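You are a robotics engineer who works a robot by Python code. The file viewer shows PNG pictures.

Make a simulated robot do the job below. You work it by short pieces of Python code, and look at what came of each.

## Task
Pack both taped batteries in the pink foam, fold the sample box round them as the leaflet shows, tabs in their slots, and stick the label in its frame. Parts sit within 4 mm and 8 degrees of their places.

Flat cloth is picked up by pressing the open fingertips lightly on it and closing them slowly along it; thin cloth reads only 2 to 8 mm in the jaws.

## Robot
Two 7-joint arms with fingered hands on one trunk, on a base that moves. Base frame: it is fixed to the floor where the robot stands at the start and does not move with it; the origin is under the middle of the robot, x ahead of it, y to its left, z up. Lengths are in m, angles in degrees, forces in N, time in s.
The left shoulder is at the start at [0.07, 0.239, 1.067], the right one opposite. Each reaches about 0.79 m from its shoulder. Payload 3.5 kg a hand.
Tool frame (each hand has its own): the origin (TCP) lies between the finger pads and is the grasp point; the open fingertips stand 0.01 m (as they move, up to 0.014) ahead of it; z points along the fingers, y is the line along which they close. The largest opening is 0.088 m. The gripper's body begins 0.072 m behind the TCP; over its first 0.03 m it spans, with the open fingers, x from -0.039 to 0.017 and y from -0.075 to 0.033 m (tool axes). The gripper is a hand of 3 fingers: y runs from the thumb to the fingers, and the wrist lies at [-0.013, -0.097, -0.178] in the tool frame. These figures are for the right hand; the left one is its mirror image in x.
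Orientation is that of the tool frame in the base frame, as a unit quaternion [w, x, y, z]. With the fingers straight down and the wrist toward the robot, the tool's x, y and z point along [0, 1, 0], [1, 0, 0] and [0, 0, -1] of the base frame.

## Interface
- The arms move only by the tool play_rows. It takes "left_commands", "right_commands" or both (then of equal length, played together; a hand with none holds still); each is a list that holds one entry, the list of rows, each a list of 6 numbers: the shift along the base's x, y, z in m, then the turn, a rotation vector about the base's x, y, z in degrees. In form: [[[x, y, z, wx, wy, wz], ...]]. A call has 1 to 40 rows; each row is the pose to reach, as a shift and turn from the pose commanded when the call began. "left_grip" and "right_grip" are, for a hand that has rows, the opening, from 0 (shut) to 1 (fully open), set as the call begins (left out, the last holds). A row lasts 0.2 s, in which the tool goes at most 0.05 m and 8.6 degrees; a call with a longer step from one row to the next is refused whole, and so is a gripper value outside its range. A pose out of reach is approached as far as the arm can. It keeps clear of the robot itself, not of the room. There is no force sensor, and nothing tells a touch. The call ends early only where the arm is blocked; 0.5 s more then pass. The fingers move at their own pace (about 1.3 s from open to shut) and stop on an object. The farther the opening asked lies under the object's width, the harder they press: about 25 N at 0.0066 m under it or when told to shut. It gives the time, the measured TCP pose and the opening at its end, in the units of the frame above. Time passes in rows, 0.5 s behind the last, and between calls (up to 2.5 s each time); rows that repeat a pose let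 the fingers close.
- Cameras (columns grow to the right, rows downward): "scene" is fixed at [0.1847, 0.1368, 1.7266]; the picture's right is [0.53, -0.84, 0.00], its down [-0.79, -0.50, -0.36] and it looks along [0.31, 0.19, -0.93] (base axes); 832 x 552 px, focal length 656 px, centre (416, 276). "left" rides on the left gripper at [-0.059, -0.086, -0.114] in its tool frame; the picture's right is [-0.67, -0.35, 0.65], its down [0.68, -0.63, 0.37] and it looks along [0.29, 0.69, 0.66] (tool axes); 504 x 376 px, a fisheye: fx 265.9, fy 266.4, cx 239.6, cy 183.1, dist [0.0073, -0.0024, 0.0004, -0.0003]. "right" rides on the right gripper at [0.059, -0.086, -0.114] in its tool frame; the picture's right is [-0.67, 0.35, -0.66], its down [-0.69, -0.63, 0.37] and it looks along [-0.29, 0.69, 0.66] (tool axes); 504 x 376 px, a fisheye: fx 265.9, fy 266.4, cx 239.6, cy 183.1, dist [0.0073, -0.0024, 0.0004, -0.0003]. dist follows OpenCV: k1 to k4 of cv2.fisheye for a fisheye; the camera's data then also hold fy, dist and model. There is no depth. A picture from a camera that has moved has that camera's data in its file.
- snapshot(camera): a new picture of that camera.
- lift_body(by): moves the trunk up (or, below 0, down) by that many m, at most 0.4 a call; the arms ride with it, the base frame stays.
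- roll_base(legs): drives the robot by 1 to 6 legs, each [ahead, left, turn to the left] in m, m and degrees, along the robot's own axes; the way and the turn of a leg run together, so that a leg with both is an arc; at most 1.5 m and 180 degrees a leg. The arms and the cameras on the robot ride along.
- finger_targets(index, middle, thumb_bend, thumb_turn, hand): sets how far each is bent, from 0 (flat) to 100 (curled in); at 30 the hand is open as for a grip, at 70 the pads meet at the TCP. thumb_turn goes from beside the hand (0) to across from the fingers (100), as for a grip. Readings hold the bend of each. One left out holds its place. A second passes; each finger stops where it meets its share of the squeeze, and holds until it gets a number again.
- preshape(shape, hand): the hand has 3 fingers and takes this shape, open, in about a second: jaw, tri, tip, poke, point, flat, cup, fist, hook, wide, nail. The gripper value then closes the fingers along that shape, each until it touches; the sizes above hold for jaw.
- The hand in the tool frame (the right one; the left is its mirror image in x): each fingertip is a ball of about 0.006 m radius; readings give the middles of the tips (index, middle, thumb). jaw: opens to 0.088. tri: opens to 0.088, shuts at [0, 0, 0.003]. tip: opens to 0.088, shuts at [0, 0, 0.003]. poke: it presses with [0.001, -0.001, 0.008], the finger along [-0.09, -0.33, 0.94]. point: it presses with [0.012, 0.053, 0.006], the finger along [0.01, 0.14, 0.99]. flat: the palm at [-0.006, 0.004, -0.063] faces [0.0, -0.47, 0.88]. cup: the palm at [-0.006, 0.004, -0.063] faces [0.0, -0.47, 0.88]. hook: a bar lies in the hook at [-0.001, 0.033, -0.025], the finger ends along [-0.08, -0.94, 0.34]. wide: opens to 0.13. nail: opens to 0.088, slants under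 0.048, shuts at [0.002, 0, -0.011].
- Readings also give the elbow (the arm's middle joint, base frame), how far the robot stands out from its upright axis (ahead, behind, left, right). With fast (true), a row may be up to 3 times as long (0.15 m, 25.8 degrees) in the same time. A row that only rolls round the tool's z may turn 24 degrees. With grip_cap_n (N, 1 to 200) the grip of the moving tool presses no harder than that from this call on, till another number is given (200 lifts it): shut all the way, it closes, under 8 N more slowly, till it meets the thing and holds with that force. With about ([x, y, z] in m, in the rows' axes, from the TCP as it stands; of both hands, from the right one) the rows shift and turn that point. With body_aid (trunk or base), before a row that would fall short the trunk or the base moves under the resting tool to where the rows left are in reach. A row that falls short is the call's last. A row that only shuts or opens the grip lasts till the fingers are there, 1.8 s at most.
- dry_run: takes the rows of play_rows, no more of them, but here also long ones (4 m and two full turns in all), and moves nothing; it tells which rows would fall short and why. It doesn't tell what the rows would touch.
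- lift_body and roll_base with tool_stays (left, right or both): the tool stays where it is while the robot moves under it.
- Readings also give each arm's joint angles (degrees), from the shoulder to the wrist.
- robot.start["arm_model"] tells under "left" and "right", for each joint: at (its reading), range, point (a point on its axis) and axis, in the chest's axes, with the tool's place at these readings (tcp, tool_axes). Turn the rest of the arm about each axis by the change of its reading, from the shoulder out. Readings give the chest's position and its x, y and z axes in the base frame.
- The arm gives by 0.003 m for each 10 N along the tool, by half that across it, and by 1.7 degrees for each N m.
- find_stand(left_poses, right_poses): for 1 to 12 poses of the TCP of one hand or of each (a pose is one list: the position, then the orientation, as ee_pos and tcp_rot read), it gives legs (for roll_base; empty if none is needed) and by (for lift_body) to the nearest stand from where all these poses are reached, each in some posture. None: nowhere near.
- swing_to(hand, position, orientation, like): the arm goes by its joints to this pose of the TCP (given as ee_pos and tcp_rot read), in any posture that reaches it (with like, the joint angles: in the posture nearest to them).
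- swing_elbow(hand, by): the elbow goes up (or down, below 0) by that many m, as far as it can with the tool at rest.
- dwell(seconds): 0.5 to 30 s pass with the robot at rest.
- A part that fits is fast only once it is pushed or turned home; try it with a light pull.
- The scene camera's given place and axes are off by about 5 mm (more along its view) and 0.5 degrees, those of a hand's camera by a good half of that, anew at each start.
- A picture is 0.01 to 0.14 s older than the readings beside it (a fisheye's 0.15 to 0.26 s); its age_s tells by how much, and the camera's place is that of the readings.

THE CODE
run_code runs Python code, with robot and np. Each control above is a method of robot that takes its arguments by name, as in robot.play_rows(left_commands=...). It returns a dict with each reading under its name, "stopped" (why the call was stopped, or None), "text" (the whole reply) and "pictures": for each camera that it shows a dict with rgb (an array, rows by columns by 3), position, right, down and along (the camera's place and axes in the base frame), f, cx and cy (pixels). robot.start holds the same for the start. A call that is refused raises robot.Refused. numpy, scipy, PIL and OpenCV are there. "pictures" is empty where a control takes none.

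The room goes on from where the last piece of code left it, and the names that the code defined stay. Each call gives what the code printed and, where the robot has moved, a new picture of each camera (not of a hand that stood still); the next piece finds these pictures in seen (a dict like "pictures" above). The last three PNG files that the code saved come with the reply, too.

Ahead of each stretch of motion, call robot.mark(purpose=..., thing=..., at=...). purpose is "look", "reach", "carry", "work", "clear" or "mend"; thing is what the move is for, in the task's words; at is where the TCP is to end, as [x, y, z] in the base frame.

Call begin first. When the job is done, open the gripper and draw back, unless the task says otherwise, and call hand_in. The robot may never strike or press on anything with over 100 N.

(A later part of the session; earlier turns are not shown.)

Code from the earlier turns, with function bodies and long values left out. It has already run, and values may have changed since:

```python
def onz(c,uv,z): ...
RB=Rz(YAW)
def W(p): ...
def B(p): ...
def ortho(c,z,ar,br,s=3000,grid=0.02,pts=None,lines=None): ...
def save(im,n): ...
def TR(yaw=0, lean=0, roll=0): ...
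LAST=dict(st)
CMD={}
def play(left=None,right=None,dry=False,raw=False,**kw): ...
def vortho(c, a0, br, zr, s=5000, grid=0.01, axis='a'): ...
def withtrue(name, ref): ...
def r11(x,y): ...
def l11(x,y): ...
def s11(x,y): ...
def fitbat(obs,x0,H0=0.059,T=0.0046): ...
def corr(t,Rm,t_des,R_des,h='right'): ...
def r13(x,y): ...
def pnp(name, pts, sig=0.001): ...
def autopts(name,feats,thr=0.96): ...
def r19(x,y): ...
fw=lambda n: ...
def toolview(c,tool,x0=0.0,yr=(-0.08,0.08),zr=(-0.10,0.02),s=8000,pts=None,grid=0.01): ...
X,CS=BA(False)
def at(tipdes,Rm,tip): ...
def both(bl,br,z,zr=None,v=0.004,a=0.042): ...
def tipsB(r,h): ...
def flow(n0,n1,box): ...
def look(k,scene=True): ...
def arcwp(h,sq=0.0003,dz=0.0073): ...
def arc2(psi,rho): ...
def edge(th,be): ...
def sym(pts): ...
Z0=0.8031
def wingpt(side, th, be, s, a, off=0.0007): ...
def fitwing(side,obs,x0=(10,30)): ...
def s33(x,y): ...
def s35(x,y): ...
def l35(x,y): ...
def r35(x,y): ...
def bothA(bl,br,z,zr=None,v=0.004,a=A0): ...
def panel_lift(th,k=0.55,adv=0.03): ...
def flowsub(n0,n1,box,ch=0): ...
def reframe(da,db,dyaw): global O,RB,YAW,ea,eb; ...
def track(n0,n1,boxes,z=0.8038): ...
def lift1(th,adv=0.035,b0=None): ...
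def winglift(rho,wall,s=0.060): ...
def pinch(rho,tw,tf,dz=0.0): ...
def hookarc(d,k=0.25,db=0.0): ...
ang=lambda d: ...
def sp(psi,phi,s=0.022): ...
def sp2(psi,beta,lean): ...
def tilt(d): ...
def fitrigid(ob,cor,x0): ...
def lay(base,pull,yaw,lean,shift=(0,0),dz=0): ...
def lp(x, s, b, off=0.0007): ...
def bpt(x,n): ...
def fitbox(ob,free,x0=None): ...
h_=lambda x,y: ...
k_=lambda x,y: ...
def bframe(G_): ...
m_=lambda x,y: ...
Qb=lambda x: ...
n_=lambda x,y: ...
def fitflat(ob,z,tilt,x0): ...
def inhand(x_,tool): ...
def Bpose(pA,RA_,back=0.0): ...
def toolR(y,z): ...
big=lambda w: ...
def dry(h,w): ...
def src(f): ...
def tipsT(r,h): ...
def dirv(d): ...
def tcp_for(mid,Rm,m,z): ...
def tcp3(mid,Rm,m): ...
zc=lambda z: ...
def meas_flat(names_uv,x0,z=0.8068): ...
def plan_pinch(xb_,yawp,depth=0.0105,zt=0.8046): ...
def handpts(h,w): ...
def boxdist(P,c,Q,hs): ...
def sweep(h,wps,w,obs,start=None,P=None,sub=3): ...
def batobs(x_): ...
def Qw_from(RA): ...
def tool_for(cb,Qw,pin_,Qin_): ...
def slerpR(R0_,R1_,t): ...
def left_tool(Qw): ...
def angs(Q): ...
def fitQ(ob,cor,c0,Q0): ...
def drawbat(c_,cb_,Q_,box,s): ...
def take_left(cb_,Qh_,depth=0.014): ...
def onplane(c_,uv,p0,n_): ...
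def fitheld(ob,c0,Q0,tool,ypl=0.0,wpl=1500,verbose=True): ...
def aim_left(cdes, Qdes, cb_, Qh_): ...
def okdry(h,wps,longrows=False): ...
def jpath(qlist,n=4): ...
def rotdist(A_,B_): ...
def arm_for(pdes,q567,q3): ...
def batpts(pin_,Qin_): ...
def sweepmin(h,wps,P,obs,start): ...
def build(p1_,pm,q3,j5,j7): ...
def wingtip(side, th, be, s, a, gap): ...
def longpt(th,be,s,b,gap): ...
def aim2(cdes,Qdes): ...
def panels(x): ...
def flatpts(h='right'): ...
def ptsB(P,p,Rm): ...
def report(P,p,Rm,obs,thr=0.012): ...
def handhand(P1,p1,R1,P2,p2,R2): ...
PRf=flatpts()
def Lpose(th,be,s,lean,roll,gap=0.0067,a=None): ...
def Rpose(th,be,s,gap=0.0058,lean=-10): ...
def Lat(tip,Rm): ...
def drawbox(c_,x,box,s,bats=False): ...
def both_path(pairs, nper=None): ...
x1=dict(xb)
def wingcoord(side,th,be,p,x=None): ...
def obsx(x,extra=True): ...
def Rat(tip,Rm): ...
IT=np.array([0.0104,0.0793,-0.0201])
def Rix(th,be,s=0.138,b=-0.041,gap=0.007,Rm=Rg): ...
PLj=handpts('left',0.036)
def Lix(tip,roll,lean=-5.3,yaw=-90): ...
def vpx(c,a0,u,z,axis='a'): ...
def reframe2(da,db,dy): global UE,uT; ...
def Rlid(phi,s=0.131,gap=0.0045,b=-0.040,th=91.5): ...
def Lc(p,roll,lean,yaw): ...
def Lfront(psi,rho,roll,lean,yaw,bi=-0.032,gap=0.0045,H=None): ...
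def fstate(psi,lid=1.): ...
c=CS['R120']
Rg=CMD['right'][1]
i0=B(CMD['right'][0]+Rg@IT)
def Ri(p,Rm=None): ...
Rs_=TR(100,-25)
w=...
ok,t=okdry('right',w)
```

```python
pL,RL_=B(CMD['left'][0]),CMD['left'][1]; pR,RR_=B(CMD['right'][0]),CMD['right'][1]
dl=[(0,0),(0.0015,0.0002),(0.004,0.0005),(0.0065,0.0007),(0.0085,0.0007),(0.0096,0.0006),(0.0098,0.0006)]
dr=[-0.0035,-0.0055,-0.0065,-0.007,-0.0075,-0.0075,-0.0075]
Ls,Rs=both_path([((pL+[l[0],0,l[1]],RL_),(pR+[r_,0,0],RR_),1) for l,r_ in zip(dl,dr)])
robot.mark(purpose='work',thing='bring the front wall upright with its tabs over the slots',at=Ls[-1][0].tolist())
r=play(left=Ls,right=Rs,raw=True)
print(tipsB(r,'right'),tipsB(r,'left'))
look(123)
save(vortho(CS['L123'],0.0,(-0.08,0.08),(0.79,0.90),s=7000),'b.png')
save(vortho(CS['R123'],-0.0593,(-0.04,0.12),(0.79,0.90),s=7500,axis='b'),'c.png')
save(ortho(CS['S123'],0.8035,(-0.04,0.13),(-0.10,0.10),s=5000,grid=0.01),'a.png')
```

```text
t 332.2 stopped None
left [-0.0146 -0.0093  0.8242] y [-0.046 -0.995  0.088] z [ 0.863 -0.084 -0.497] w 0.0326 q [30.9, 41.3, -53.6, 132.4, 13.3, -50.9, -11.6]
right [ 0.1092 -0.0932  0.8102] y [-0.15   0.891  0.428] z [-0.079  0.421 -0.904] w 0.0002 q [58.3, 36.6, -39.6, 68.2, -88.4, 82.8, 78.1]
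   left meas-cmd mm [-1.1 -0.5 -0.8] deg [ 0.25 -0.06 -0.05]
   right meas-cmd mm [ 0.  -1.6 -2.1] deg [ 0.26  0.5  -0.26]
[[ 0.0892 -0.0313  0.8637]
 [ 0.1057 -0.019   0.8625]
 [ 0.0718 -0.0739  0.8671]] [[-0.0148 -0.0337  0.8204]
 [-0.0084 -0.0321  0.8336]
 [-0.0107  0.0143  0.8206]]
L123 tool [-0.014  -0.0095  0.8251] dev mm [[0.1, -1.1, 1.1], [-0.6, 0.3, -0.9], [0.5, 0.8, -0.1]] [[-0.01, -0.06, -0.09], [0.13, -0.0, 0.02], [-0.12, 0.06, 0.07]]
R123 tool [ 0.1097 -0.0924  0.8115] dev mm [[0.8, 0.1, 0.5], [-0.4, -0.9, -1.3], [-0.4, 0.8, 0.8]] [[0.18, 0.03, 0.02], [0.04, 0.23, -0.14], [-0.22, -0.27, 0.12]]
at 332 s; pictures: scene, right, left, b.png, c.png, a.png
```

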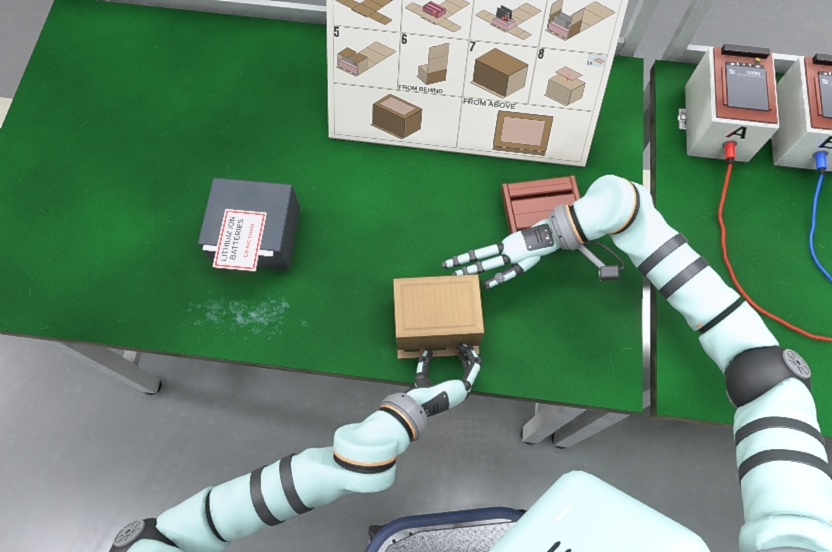

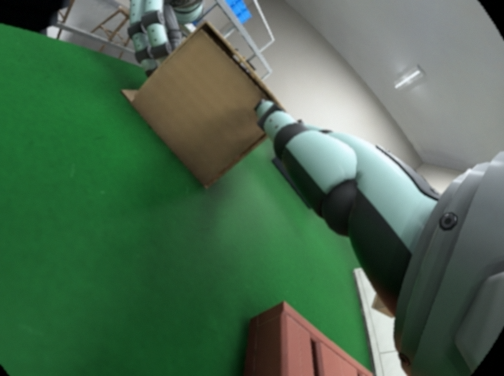

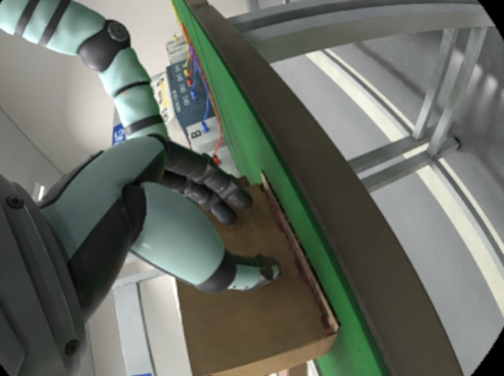

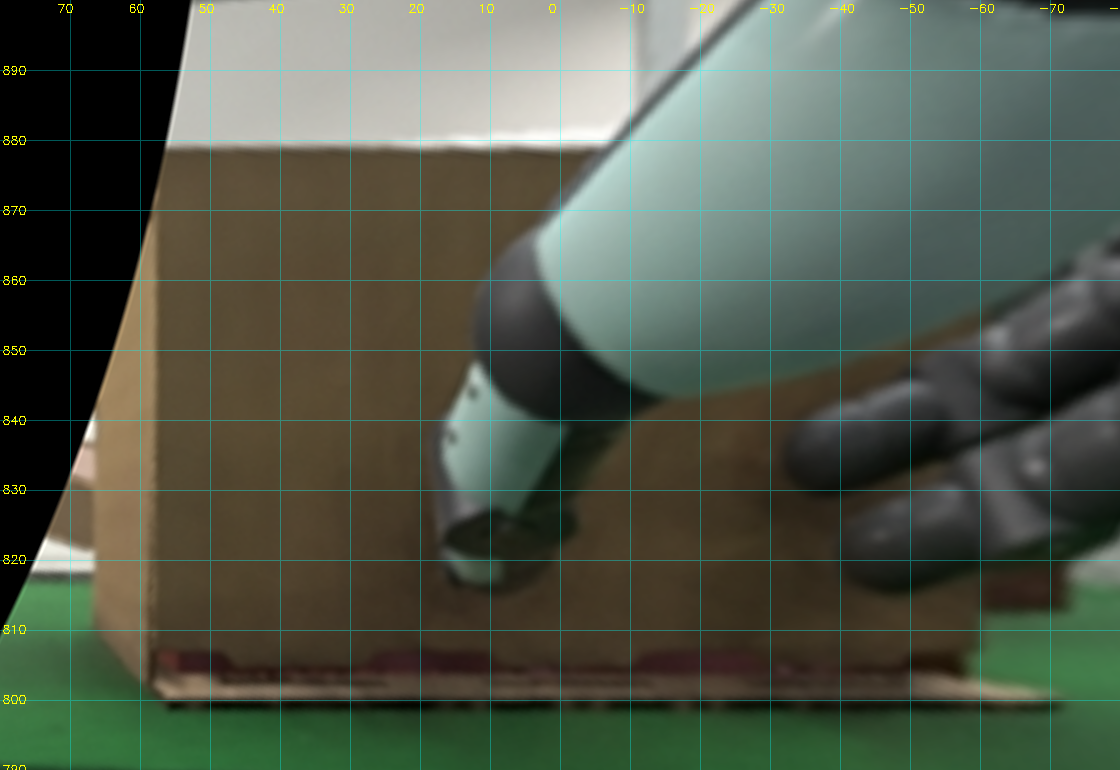

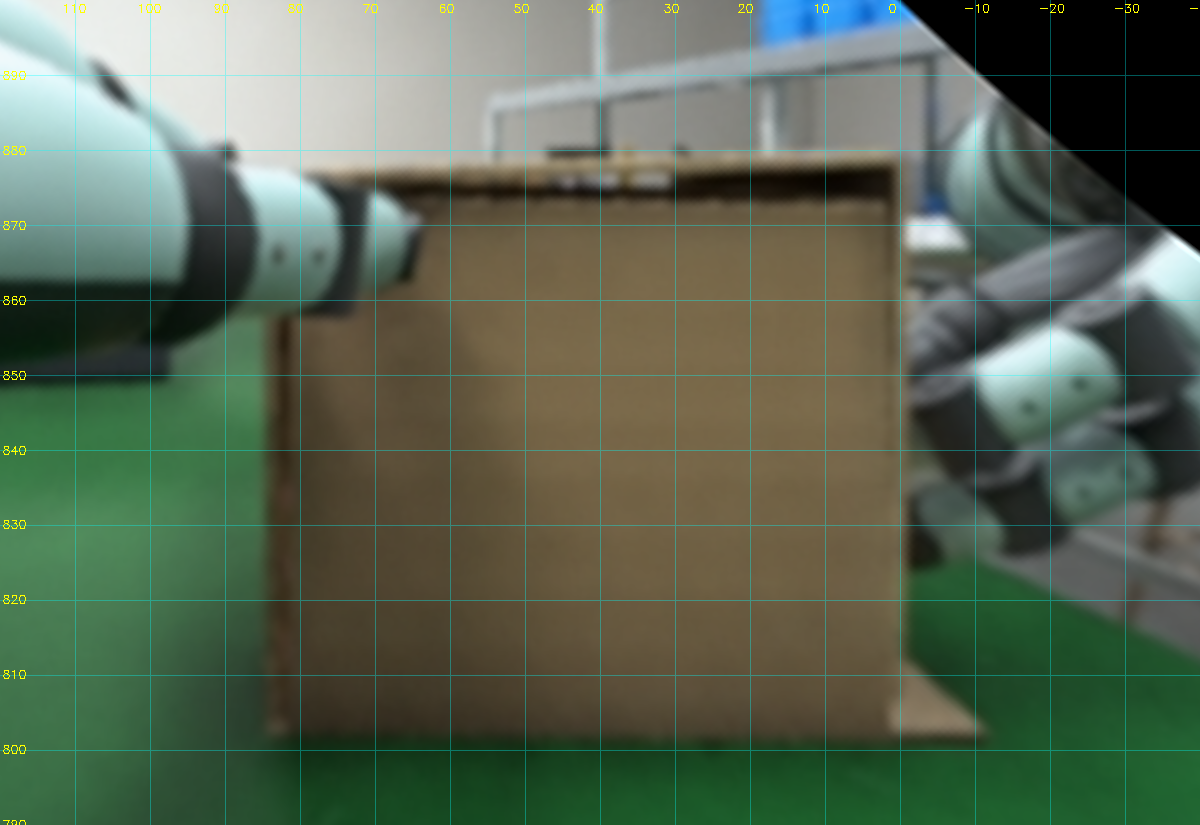

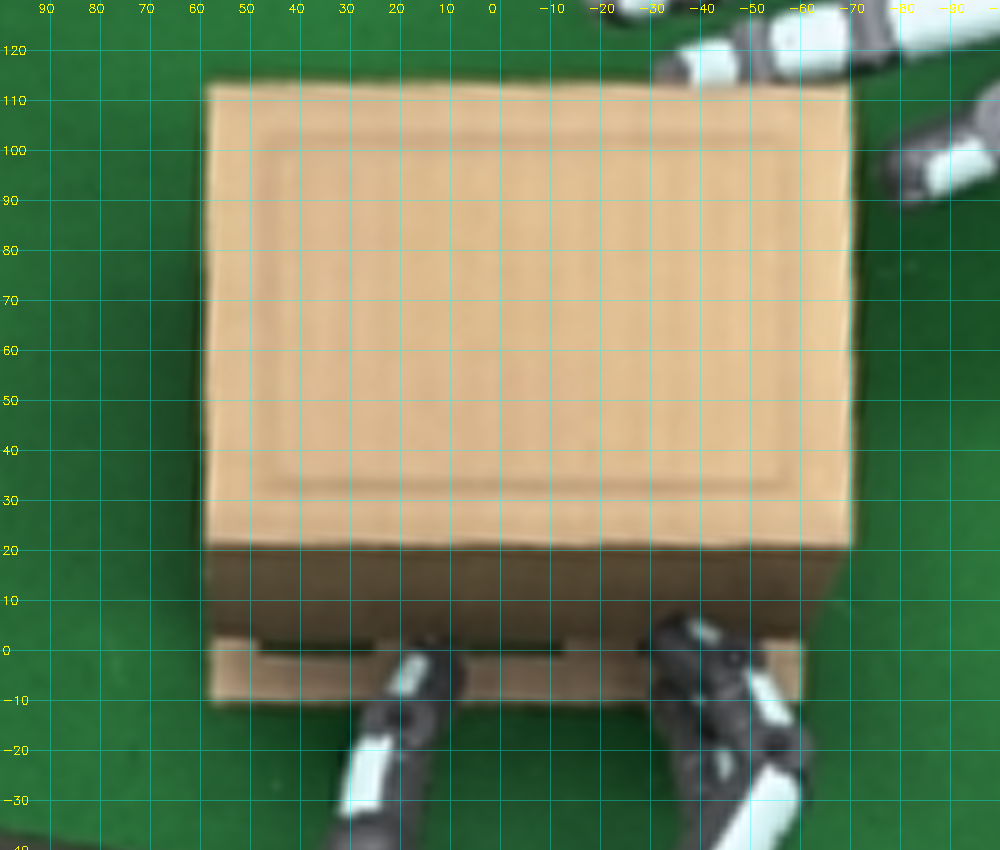

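```python
pL,RL_=B(CMD['left'][0]),CMD['left'][1]
robot.mark(purpose='work',thing='tabs of the front wall into their slots',at=W(pL+[0.0003,0,-0.0035]).tolist())
r=play(left=[(pL+[0.0002,0,-0.0015],RL_),(pL+[0.0003,0,-0.003],RL_),(pL+[0.0003,0,-0.0035],RL_)])
print(tipsB(r,'right'),tipsB(r,'left'))
look(124)
save(vortho(CS['L124'],0.0,(-0.08,0.08),(0.79,0.90),s=7000),'b.png')
save(vortho(CS['R124'],-0.0593,(-0.04,0.12),(0.79,0.90),s=7500,axis='b'),'c.png')
```

```text
t 333.1 stopped None
left [-0.015  -0.0093  0.8208] y [-0.046 -0.995  0.091] z [ 0.864 -0.085 -0.496] w 0.0345 q [30.5, 41.3, -53.7, 131.8, 12.5, -49.9, -11.8]
right [ 0.1091 -0.093   0.8102] y [-0.15   0.891  0.428] z [-0.079  0.421 -0.904] w 0.0804 q [58.3, 36.6, -39.6, 68.2, -88.4, 82.8, 78.1]
   left meas-cmd mm [-1.9 -0.6 -0.7] deg [ 0.08 -0.1  -0.02]
[[ 0.0886 -0.0321  0.8631]
 [ 0.1055 -0.0188  0.8625]
 [ 0.0716 -0.0736  0.8671]] [[-0.0152 -0.0338  0.817 ]
 [-0.0091 -0.033   0.8292]
 [-0.0113  0.0148  0.8174]]
L124 tool [-0.0136 -0.0094  0.8219] dev mm [[1.0, -0.6, 1.5], [-1.4, 0.0, -1.1], [0.4, 0.6, -0.4]] [[0.09, -0.08, -0.05], [-0.01, -0.01, 0.02], [-0.08, 0.09, 0.04]]
R124 tool [ 0.1095 -0.0923  0.8114] dev mm [[0.8, 0.1, 0.4], [-0.5, -0.7, -1.2], [-0.3, 0.7, 0.8]] [[0.15, 0.02, 0.04], [0.05, 0.24, -0.15], [-0.21, -0.26, 0.11]]
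at 333 s; pictures: scene, right, left, b.png, c.png
```

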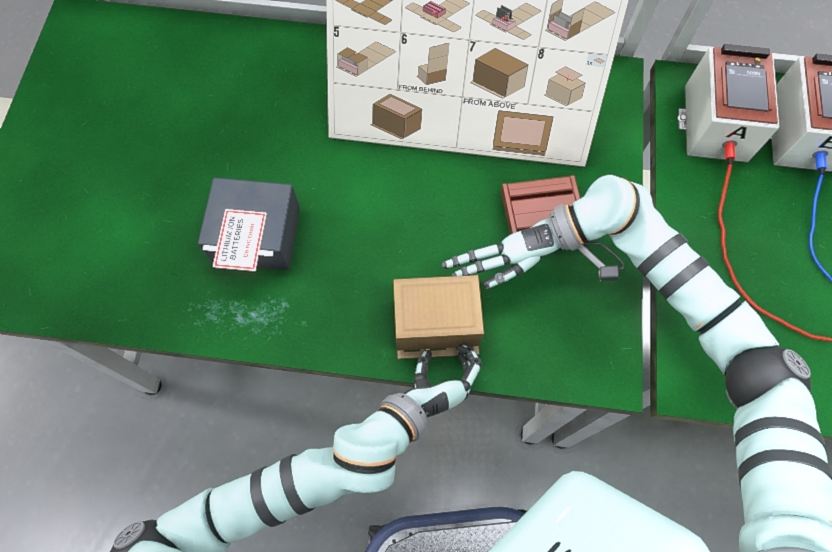

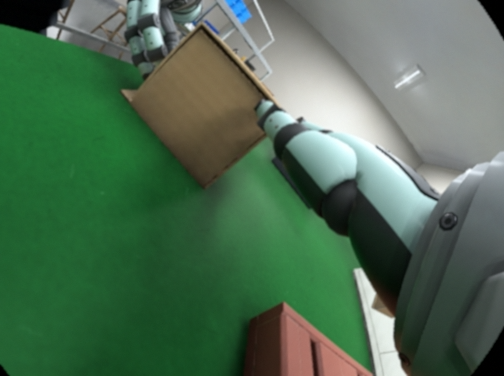

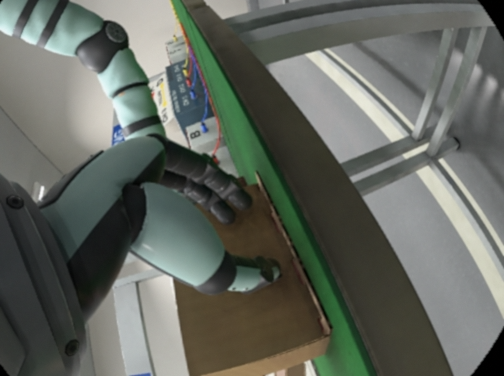

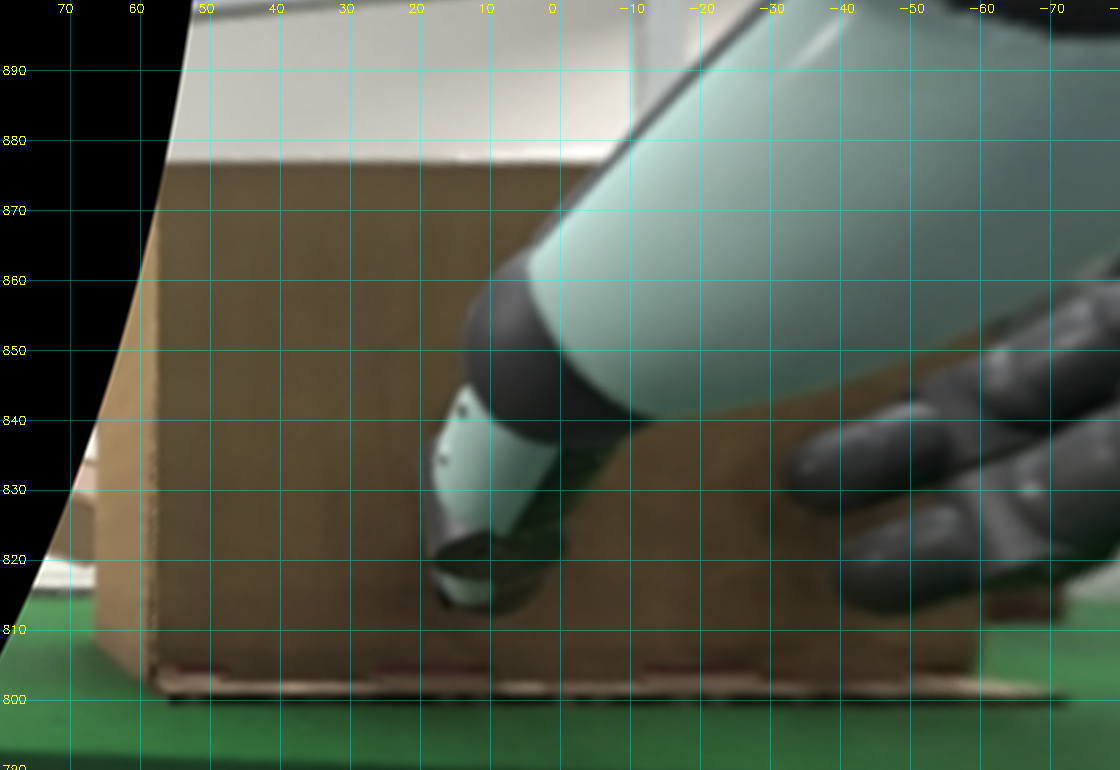

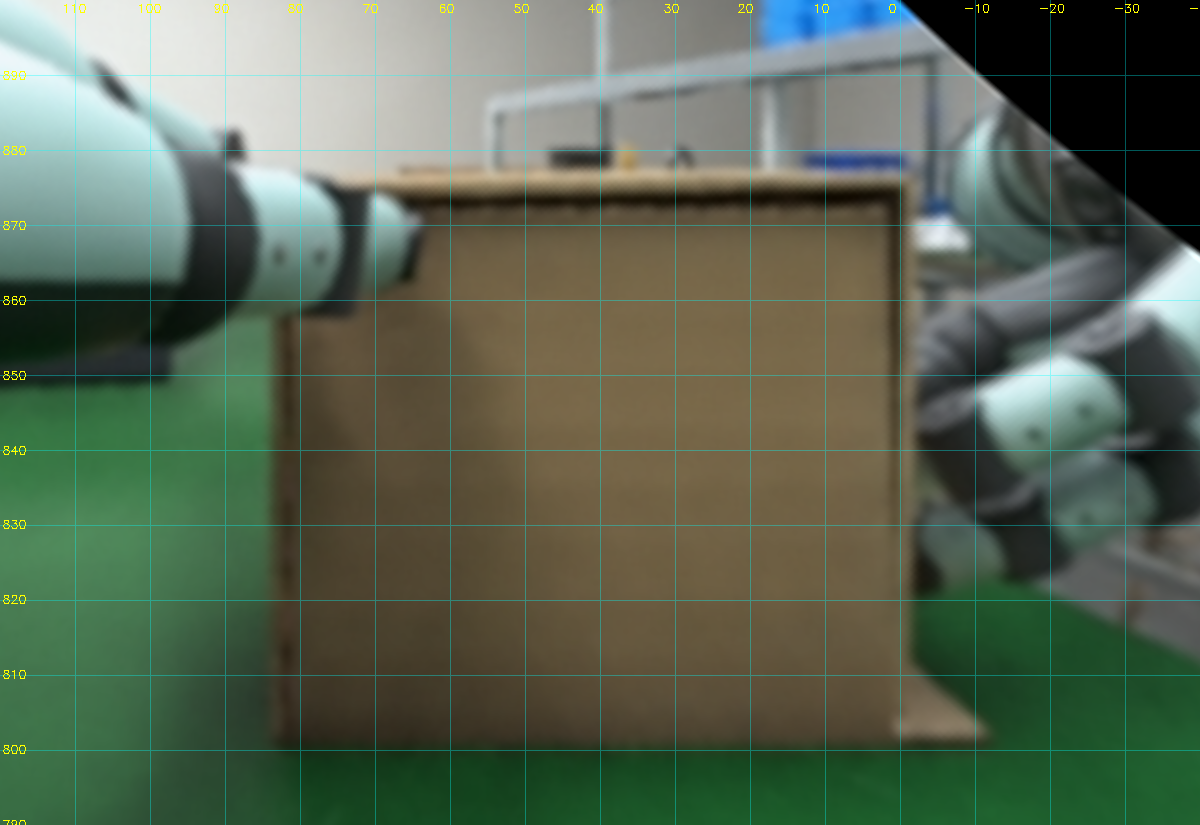

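```python
x1.update(back=90.5,lid=89.7,front=89.8)
Rg=TR(90,-25)
w=[Ri((0.095,-0.031,0.868),Rs_),Ri((0.094,-0.031,0.887),TR(98,-25)),Ri((0.06,-0.030,0.892),TR(95,-25)),Ri((0.025,-0.029,0.891),TR(91,-25)),Ri((0.011,-0.028,0.887),Rg),Ri((0.010,-0.028,0.8825),Rg),Ri((0.010,-0.028,0.880),Rg),Ri((0.010,-0.028,0.8785),Rg)]
Lp=(B(CMD['left'][0]),CMD['left'][1])
for p in w: print(report(PRf,*p,obsx(x1),0.012),'hh %.3f'%handhand(PLj,*Lp,PRf,*p))
ok,t=okdry('right',w);print(t)
if ok:
    robot.mark(purpose='work',thing='press the tabs home in their slots',at=W(w[-1][0]).tolist())
    r=play(right=w)
    print(tipsB(r,'right'),tipsB(r,'left'),r['right_bend'])
    look(125)
    save(vortho(CS['L125'],0.0,(-0.08,0.08),(0.79,0.90),s=7000),'b.png')
    save(vortho(CS['R125'],-0.0593,(-0.04,0.12),(0.79,0.90),s=7500,axis='b'),'c.png')
```

```text
wallR 9.6@[41, 43, -37] flapR 8.1@[9, 82, -23] back 6.1@[9, 82, -23] lid 7.5@[9, 79, -26] hh 0.084
 back 11.7@[9, 82, -23] lid 11.4@[41, 43, -37] hh 0.090
 flapR 11.3@[-9, 88, -16] back 9.2@[-9, 88, -16] lid 7.9@[-9, 88, -16] hh 0.065
 flapR 10.3@[-9, 88, -16] lid 7.0@[-9, 88, -16] front 11.1@[41, 43, -37] hh 0.037
 flapR 6.3@[-9, 88, -16] lid 3.0@[-9, 88, -16] hh 0.025
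 wallR 9.9@[-10, 58, -41] flapR 1.8@[-9, 88, -16] lid -1.5@[-9, 88, -16] front 9.7@[9, 82, -23] hh 0.022
 wallR 7.5@[-10, 58, -41] flapR -0.7@[-9, 88, -16] lid -4.0@[-9, 88, -16] front 8.3@[9, 79, -26] hh 0.020
 wallR 6.0@[-10, 58, -41] flapR -2.2@[-9, 88, -16] lid -5.5@[-9, 88, -16] front 7.5@[9, 75, -28] hh 0.019
every row is in reach
right fingertips at the last pose, as now bent (base frame): [[0.435, 0.218, 0.879], [0.444, 0.236, 0.878], [0.438, 0.172, 0.882]]
t 335.3 stopped None
left [-0.0138 -0.0096  0.8229] y [-0.044 -0.995  0.089] z [ 0.863 -0.083 -0.498] w 0.0336 q [30.7, 41.3, -53.6, 131.8, 12.8, -50.2, -11.7]
right [ 0.0204 -0.0933  0.8258] y [-0.001  0.903  0.43 ] z [-0.006  0.43  -0.903] w 0.0 q [40.8, 45.4, -33.4, 104.0, -97.4, 64.8, 109.2]
   right meas-cmd mm [ 0.  -1.9 -1. ] deg [0.45 0.29 0.19]
[[ 0.01   -0.0281  0.8812]
 [ 0.0292 -0.0192  0.8816]
 [-0.0134 -0.0681  0.8826]] [[-0.014  -0.034   0.8191]
 [-0.0065 -0.0318  0.8311]
 [-0.0114  0.0142  0.8188]] [0.0, 0.0, 71.0, 0.0]
L125 tool [-0.0131 -0.0094  0.8228] dev mm [[0.7, -0.5, 1.2], [-0.7, -0.1, 0.1], [-0.0, 0.7, -1.3]] [[0.04, -0.07, -0.0], [0.08, 0.02, 0.02], [-0.12, 0.05, -0.02]]
R125 tool [ 0.0202 -0.0926  0.8263] dev mm [[-0.4, -0.4, 0.1], [0.2, -0.8, -0.5], [0.2, 1.2, 0.4]] [[0.17, -0.0, 0.06], [0.14, 0.15, 0.07], [-0.31, -0.14, -0.12]]
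at 335 s; pictures: scene, right, b.png, c.png
```

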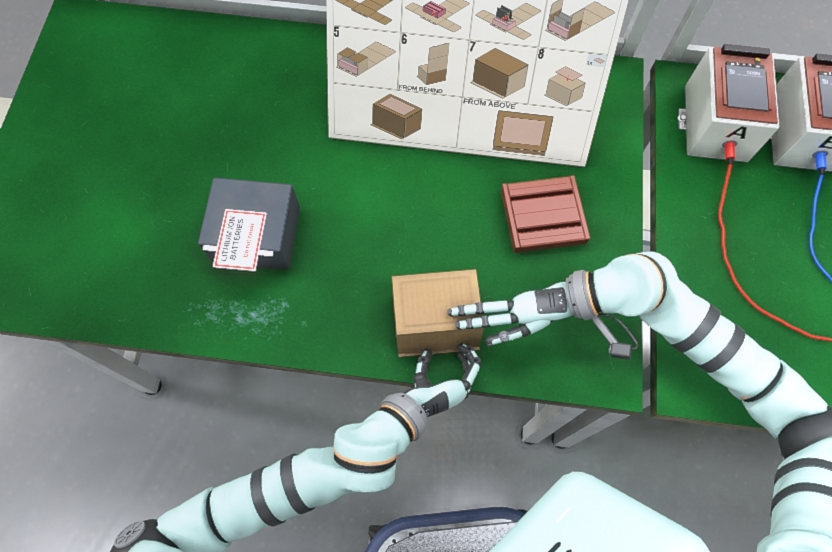

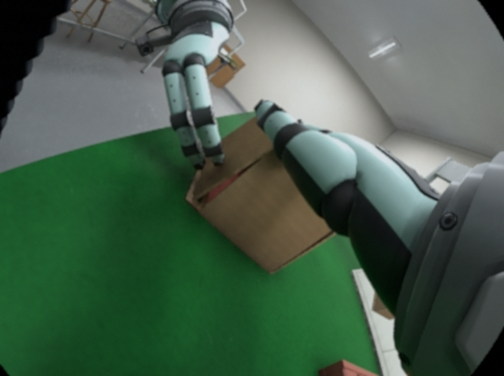

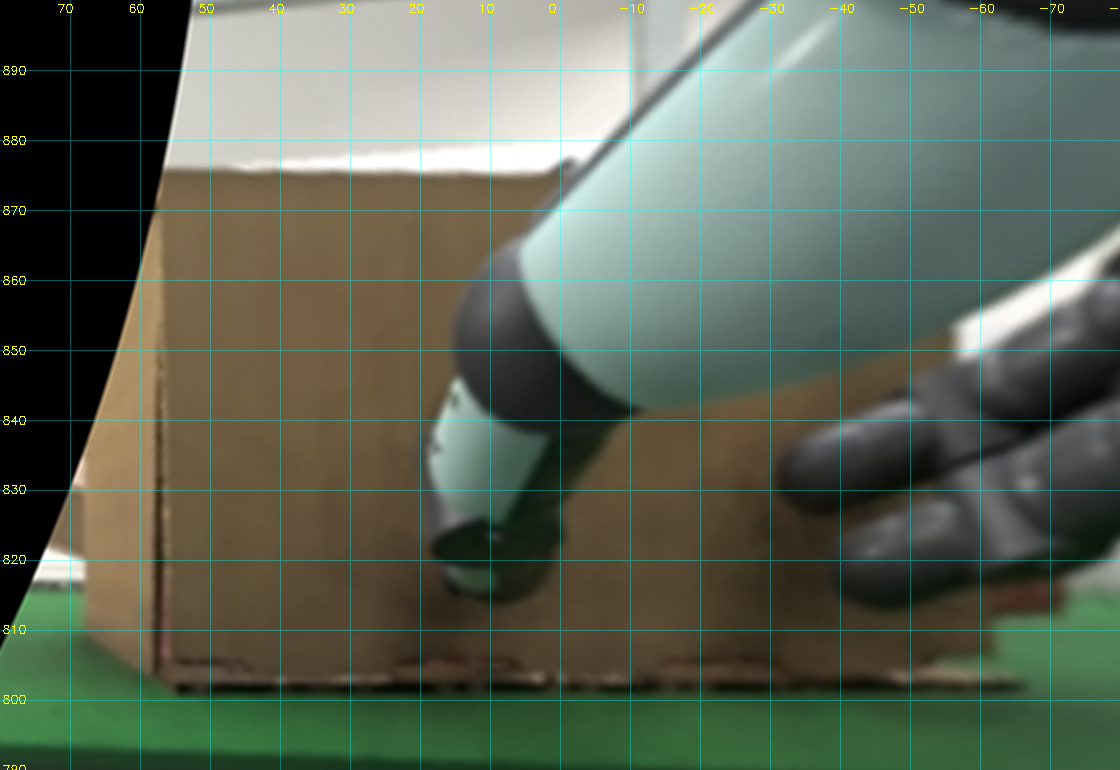

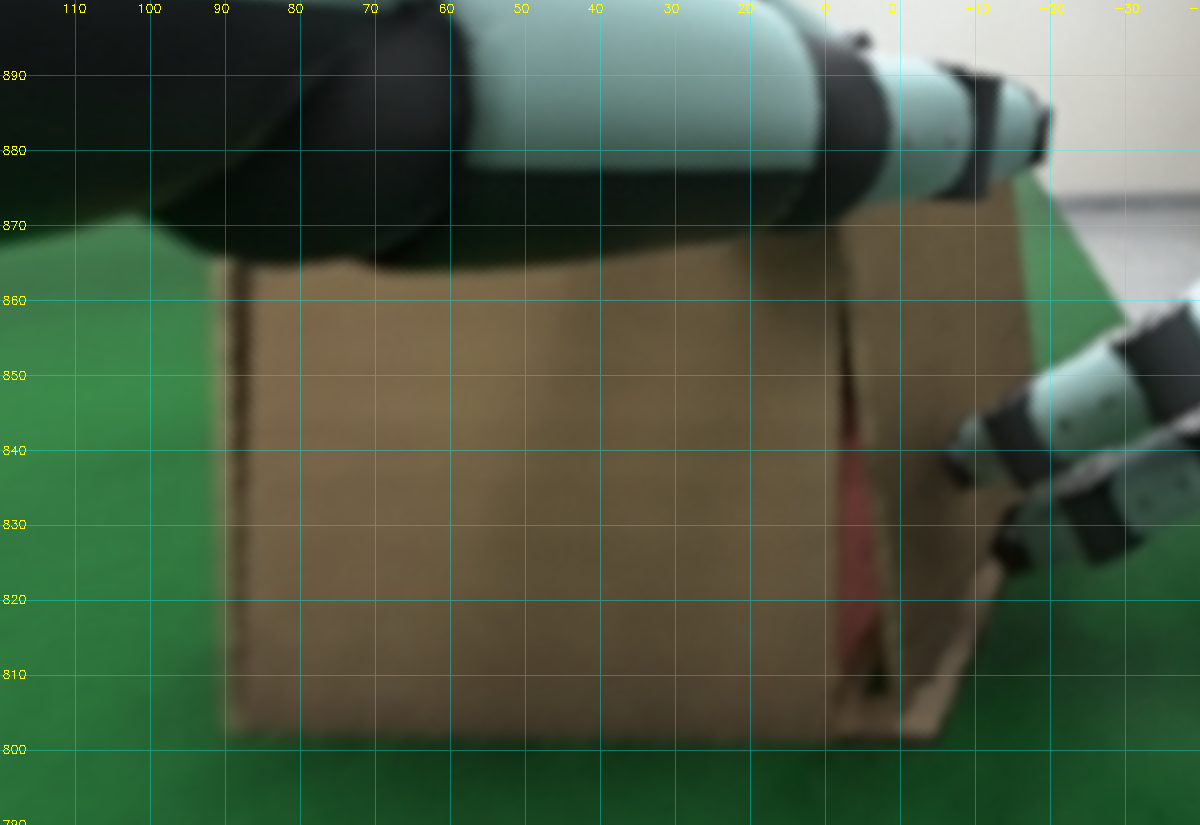

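```python
print(tipsT(LAST,'right'))
save(ortho(CS['R125'],0.8035,(-0.02,0.11),(-0.09,0.08),s=6000,grid=0.01),'a.png')
save(ortho(CS['S125'],0.8775,(-0.04,0.12),(-0.10,0.10),s=5000,grid=0.01),'b.png')
ims=[vortho(CS[k],a_,(-0.075,0.065),(0.795,0.815),s=9000,grid=0) if False else vortho(CS[k],a_,(-0.075,0.065),(0.795,0.815),s=9000,grid=0.1) for k,a_ in(('L119',-0.01),('L121',-0.012),('L123',0),('L124',0),('L125',0))]
im=np.vstack(ims).astype(float);im=(255*(im/255)**0.6).astype(np.uint8);save(im,'c.png')
```

```text
[[ 0.0105  0.0827 -0.0219]
 [-0.0087  0.0909 -0.0186]
 [ 0.0341  0.0472 -0.0403]]
at 335 s; pictures: a.png, b.png, c.png
```

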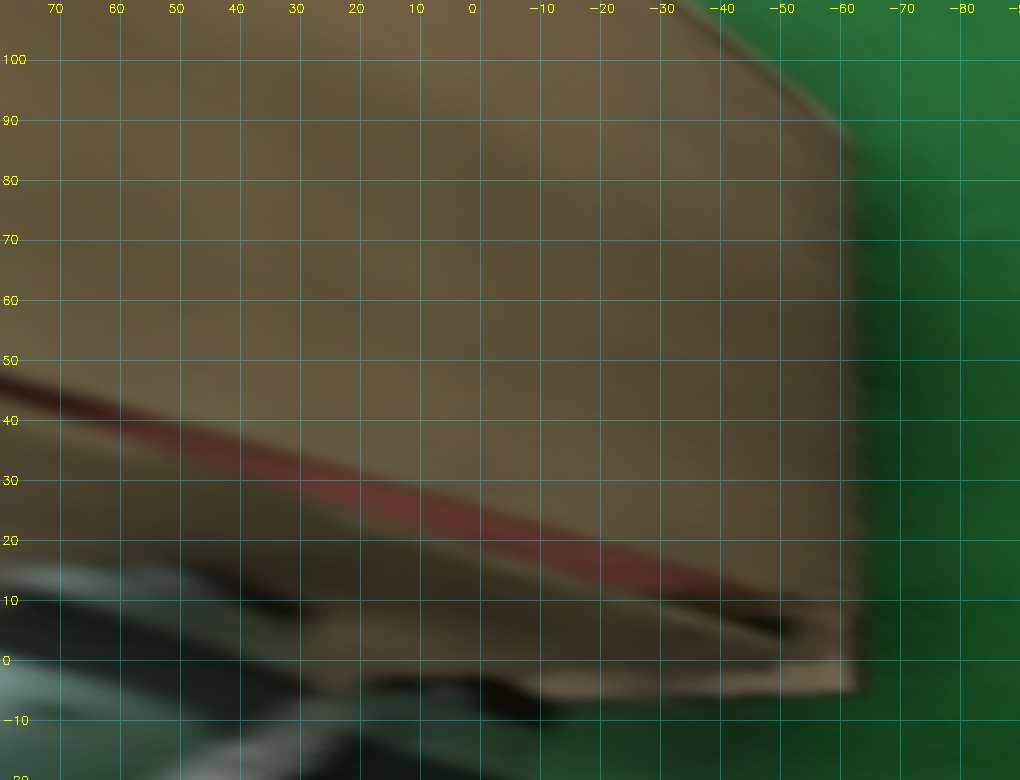

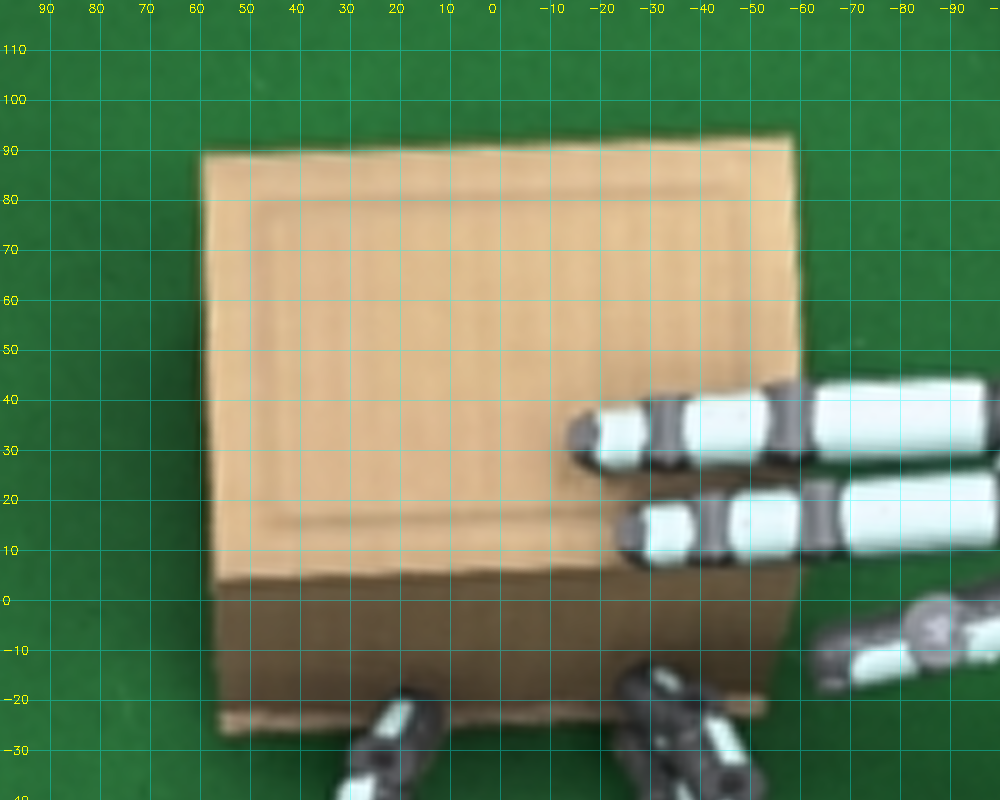

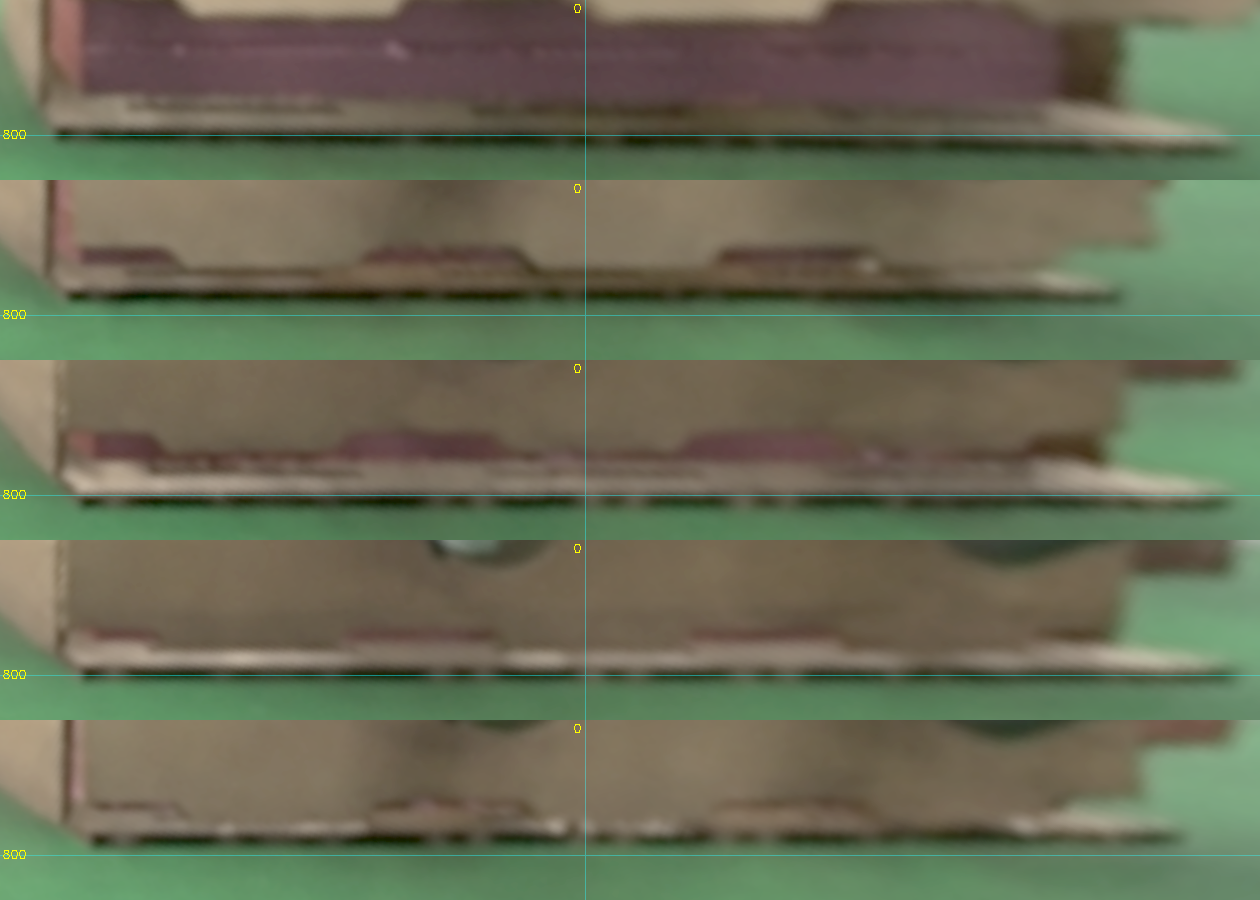

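```python
pL,RL_=B(CMD['left'][0]),CMD['left'][1]
robot.mark(purpose='mend',thing='tabs of the front wall back into their slots',at=W(pL+[0.0052,0,0]).tolist())
r=play(left=[(pL+[0.0015,0,0.0003],RL_),(pL+[0.003,0,0.0005],RL_),(pL+[0.0043,0,0.0004],RL_),(pL+[0.005,0,0.0],RL_),(pL+[0.0052,0,-0.0003],RL_)])
print(tipsB(r,'right'),tipsB(r,'left'));print(tipsT(r,'right'))
look(126)
def strip(k,a_):
    im=vortho(CS[k],a_,(-0.075,0.065),(0.795,0.815),s=9000,grid=0.1).astype(float);return (255*(im/255)**0.6).astype(np.uint8)
save(np.vstack([strip('L124',0),strip('L125',0.0),strip('L126',0.0044)]),'b.png')
save(vortho(CS['R126'],-0.0593,(-0.04,0.12),(0.79,0.90),s=7500,axis='b'),'c.png')
```

```text
t 336.8 stopped None
left [-0.0103 -0.0108  0.821 ] y [-0.044 -0.995  0.089] z [ 0.863 -0.083 -0.498] w 0.0349 q [31.2, 41.3, -53.5, 131.2, 13.3, -49.8, -11.7]
right [ 0.0208 -0.0928  0.8268] y [0.003 0.902 0.432] z [-0.005  0.432 -0.902] w 0.0806 q [40.8, 45.4, -33.3, 103.9, -97.2, 64.8, 109.2]
   left meas-cmd mm [-2.3 -2.  -0.2] deg [ 0.2  -0.04  0.05]
[[ 0.011  -0.0288  0.8808]
 [ 0.0324 -0.0193  0.8802]
 [-0.013  -0.0676  0.8837]] [[-0.0104 -0.0352  0.8172]
 [-0.0052 -0.033   0.8299]
 [-0.0078  0.013   0.8169]]
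[[ 0.0101  0.081  -0.021 ]
 [-0.0113  0.0894 -0.0165]
 [ 0.0341  0.0472 -0.0403]]
L126 tool [-0.0093 -0.0094  0.8222] dev mm [[-0.4, 0.6, 2.2], [-0.9, -1.3, -1.2], [1.4, 0.7, -1.0]] [[0.02, -0.07, -0.03], [0.09, 0.01, 0.04], [-0.11, 0.05, -0.01]]
R126 tool [ 0.0206 -0.092   0.8271] dev mm [[-0.0, 0.2, 0.6], [0.2, -0.8, -0.3], [-0.2, 0.6, -0.3]] [[0.21, -0.03, 0.05], [0.18, 0.17, -0.04], [-0.39, -0.14, -0.01]]
at 337 s; pictures: scene, right, b.png, c.png
```

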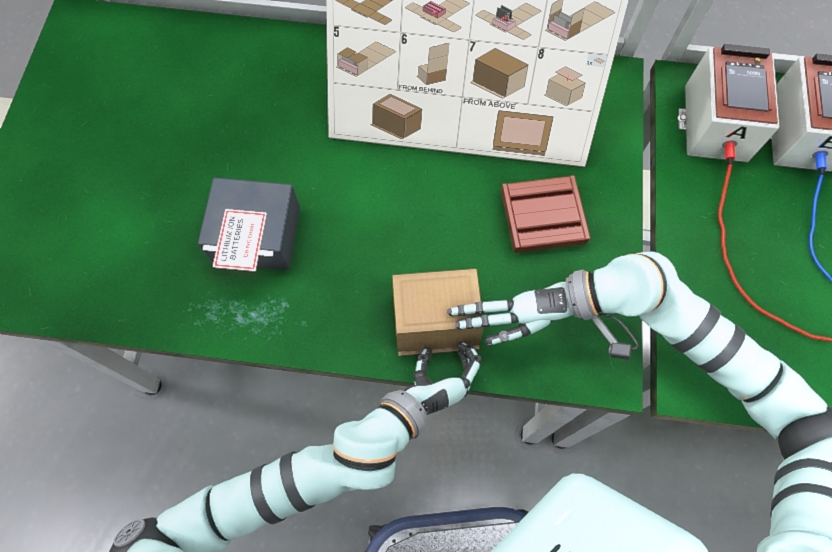

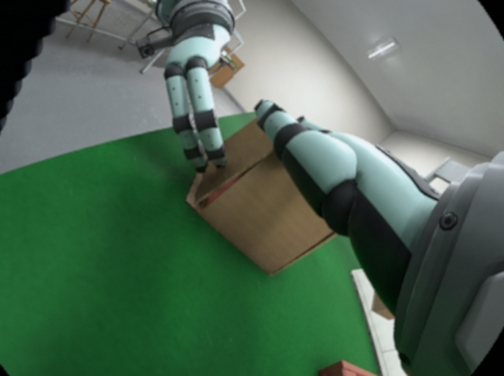

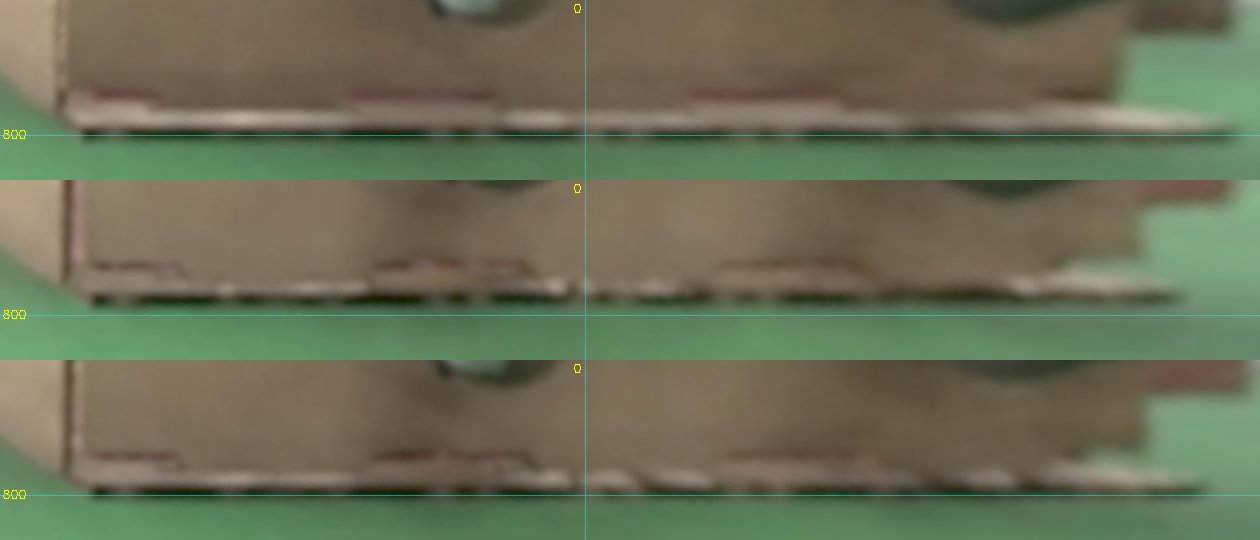

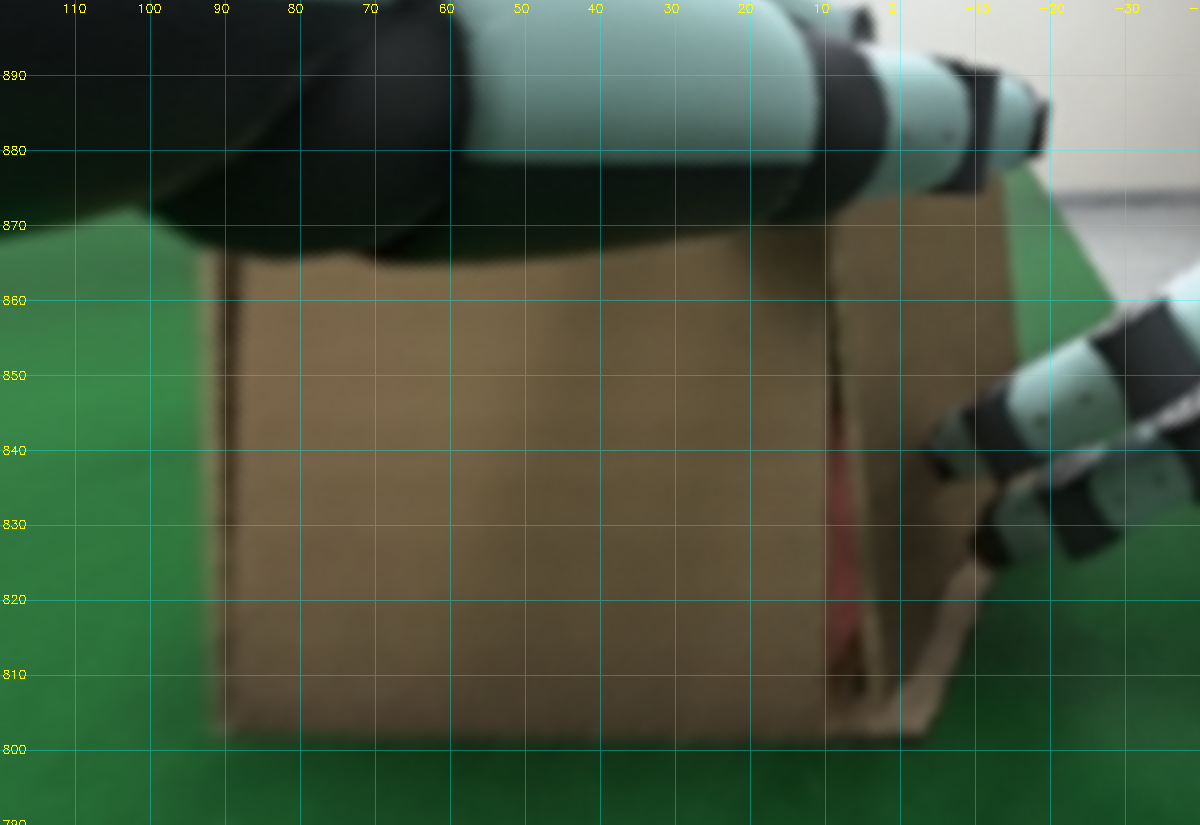

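```python
pL,RL_=B(CMD['left'][0]),CMD['left'][1]; pR,RR_=B(CMD['right'][0]),CMD['right'][1]
dl=[(0.0004,0.001),(0.0012,0.0016),(0.002,0.0018),(0.0026,0.0016),(0.0028,0.0014)]
dr=[(-0.0005,0.0004),(-0.001,0.0007),(-0.0012,0.0007),(-0.0012,0.0007),(-0.0012,0.0007)]
Ls,Rs=both_path([((pL+[l[0],0,l[1]],RL_),(pR+[r_[0],0,r_[1]],RR_),1) for l,r_ in zip(dl,dr)])
r=play(left=Ls,right=Rs,raw=True)
print(tipsB(r,'right'),tipsB(r,'left'));print(tipsT(r,'right'))
look(127)
save(np.vstack([strip('L124',0),strip('L126',0.0044),strip('L127',0.006)]),'b.png')
save(vortho(CS['R127'],-0.0593,(-0.04,0.12),(0.79,0.90),s=7500,axis='b'),'c.png')
```

```text
t 338.3 stopped None
left [-0.0094 -0.0098  0.8232] y [-0.044 -0.995  0.091] z [ 0.863 -0.084 -0.498] w 0.0343 q [31.8, 41.5, -53.4, 131.1, 14.0, -49.7, -11.8]
right [ 0.0193 -0.0926  0.8295] y [0.004 0.901 0.433] z [-0.004  0.433 -0.901] w 0.0002 q [40.6, 45.5, -33.0, 104.2, -97.0, 64.8, 109.4]
   left meas-cmd mm [-4.3 -1.   0.6] deg [0.05 0.02 0.09]
   right meas-cmd mm [ 0.1 -1.2  2. ] deg [ 0.69  0.29 -0.15]
[[ 0.0102 -0.0283  0.8811]
 [ 0.0286 -0.0193  0.8817]
 [-0.0145 -0.0674  0.8865]] [[-0.0096 -0.0342  0.8194]
 [-0.0034 -0.0327  0.8316]
 [-0.007   0.014   0.819 ]]
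[[ 0.0095  0.0803 -0.0186]
 [-0.0089  0.0887 -0.0153]
 [ 0.0341  0.0472 -0.0403]]
L127 tool [-0.0074 -0.0097  0.8236] dev mm [[-0.2, -0.8, 1.5], [-2.0, -0.1, -0.4], [2.2, 0.9, -1.0]] [[-0.01, -0.05, -0.14], [0.03, 0.03, 0.11], [-0.02, 0.02, 0.03]]
R127 tool [ 0.0194 -0.0921  0.8287] dev mm [[0.4, -0.2, 0.4], [-0.2, -0.5, 0.8], [-0.2, 0.7, -1.2]] [[0.38, -0.0, -0.03], [0.15, 0.15, -0.06], [-0.54, -0.15, 0.09]]
at 338 s; pictures: scene, right, b.png, c.png
```

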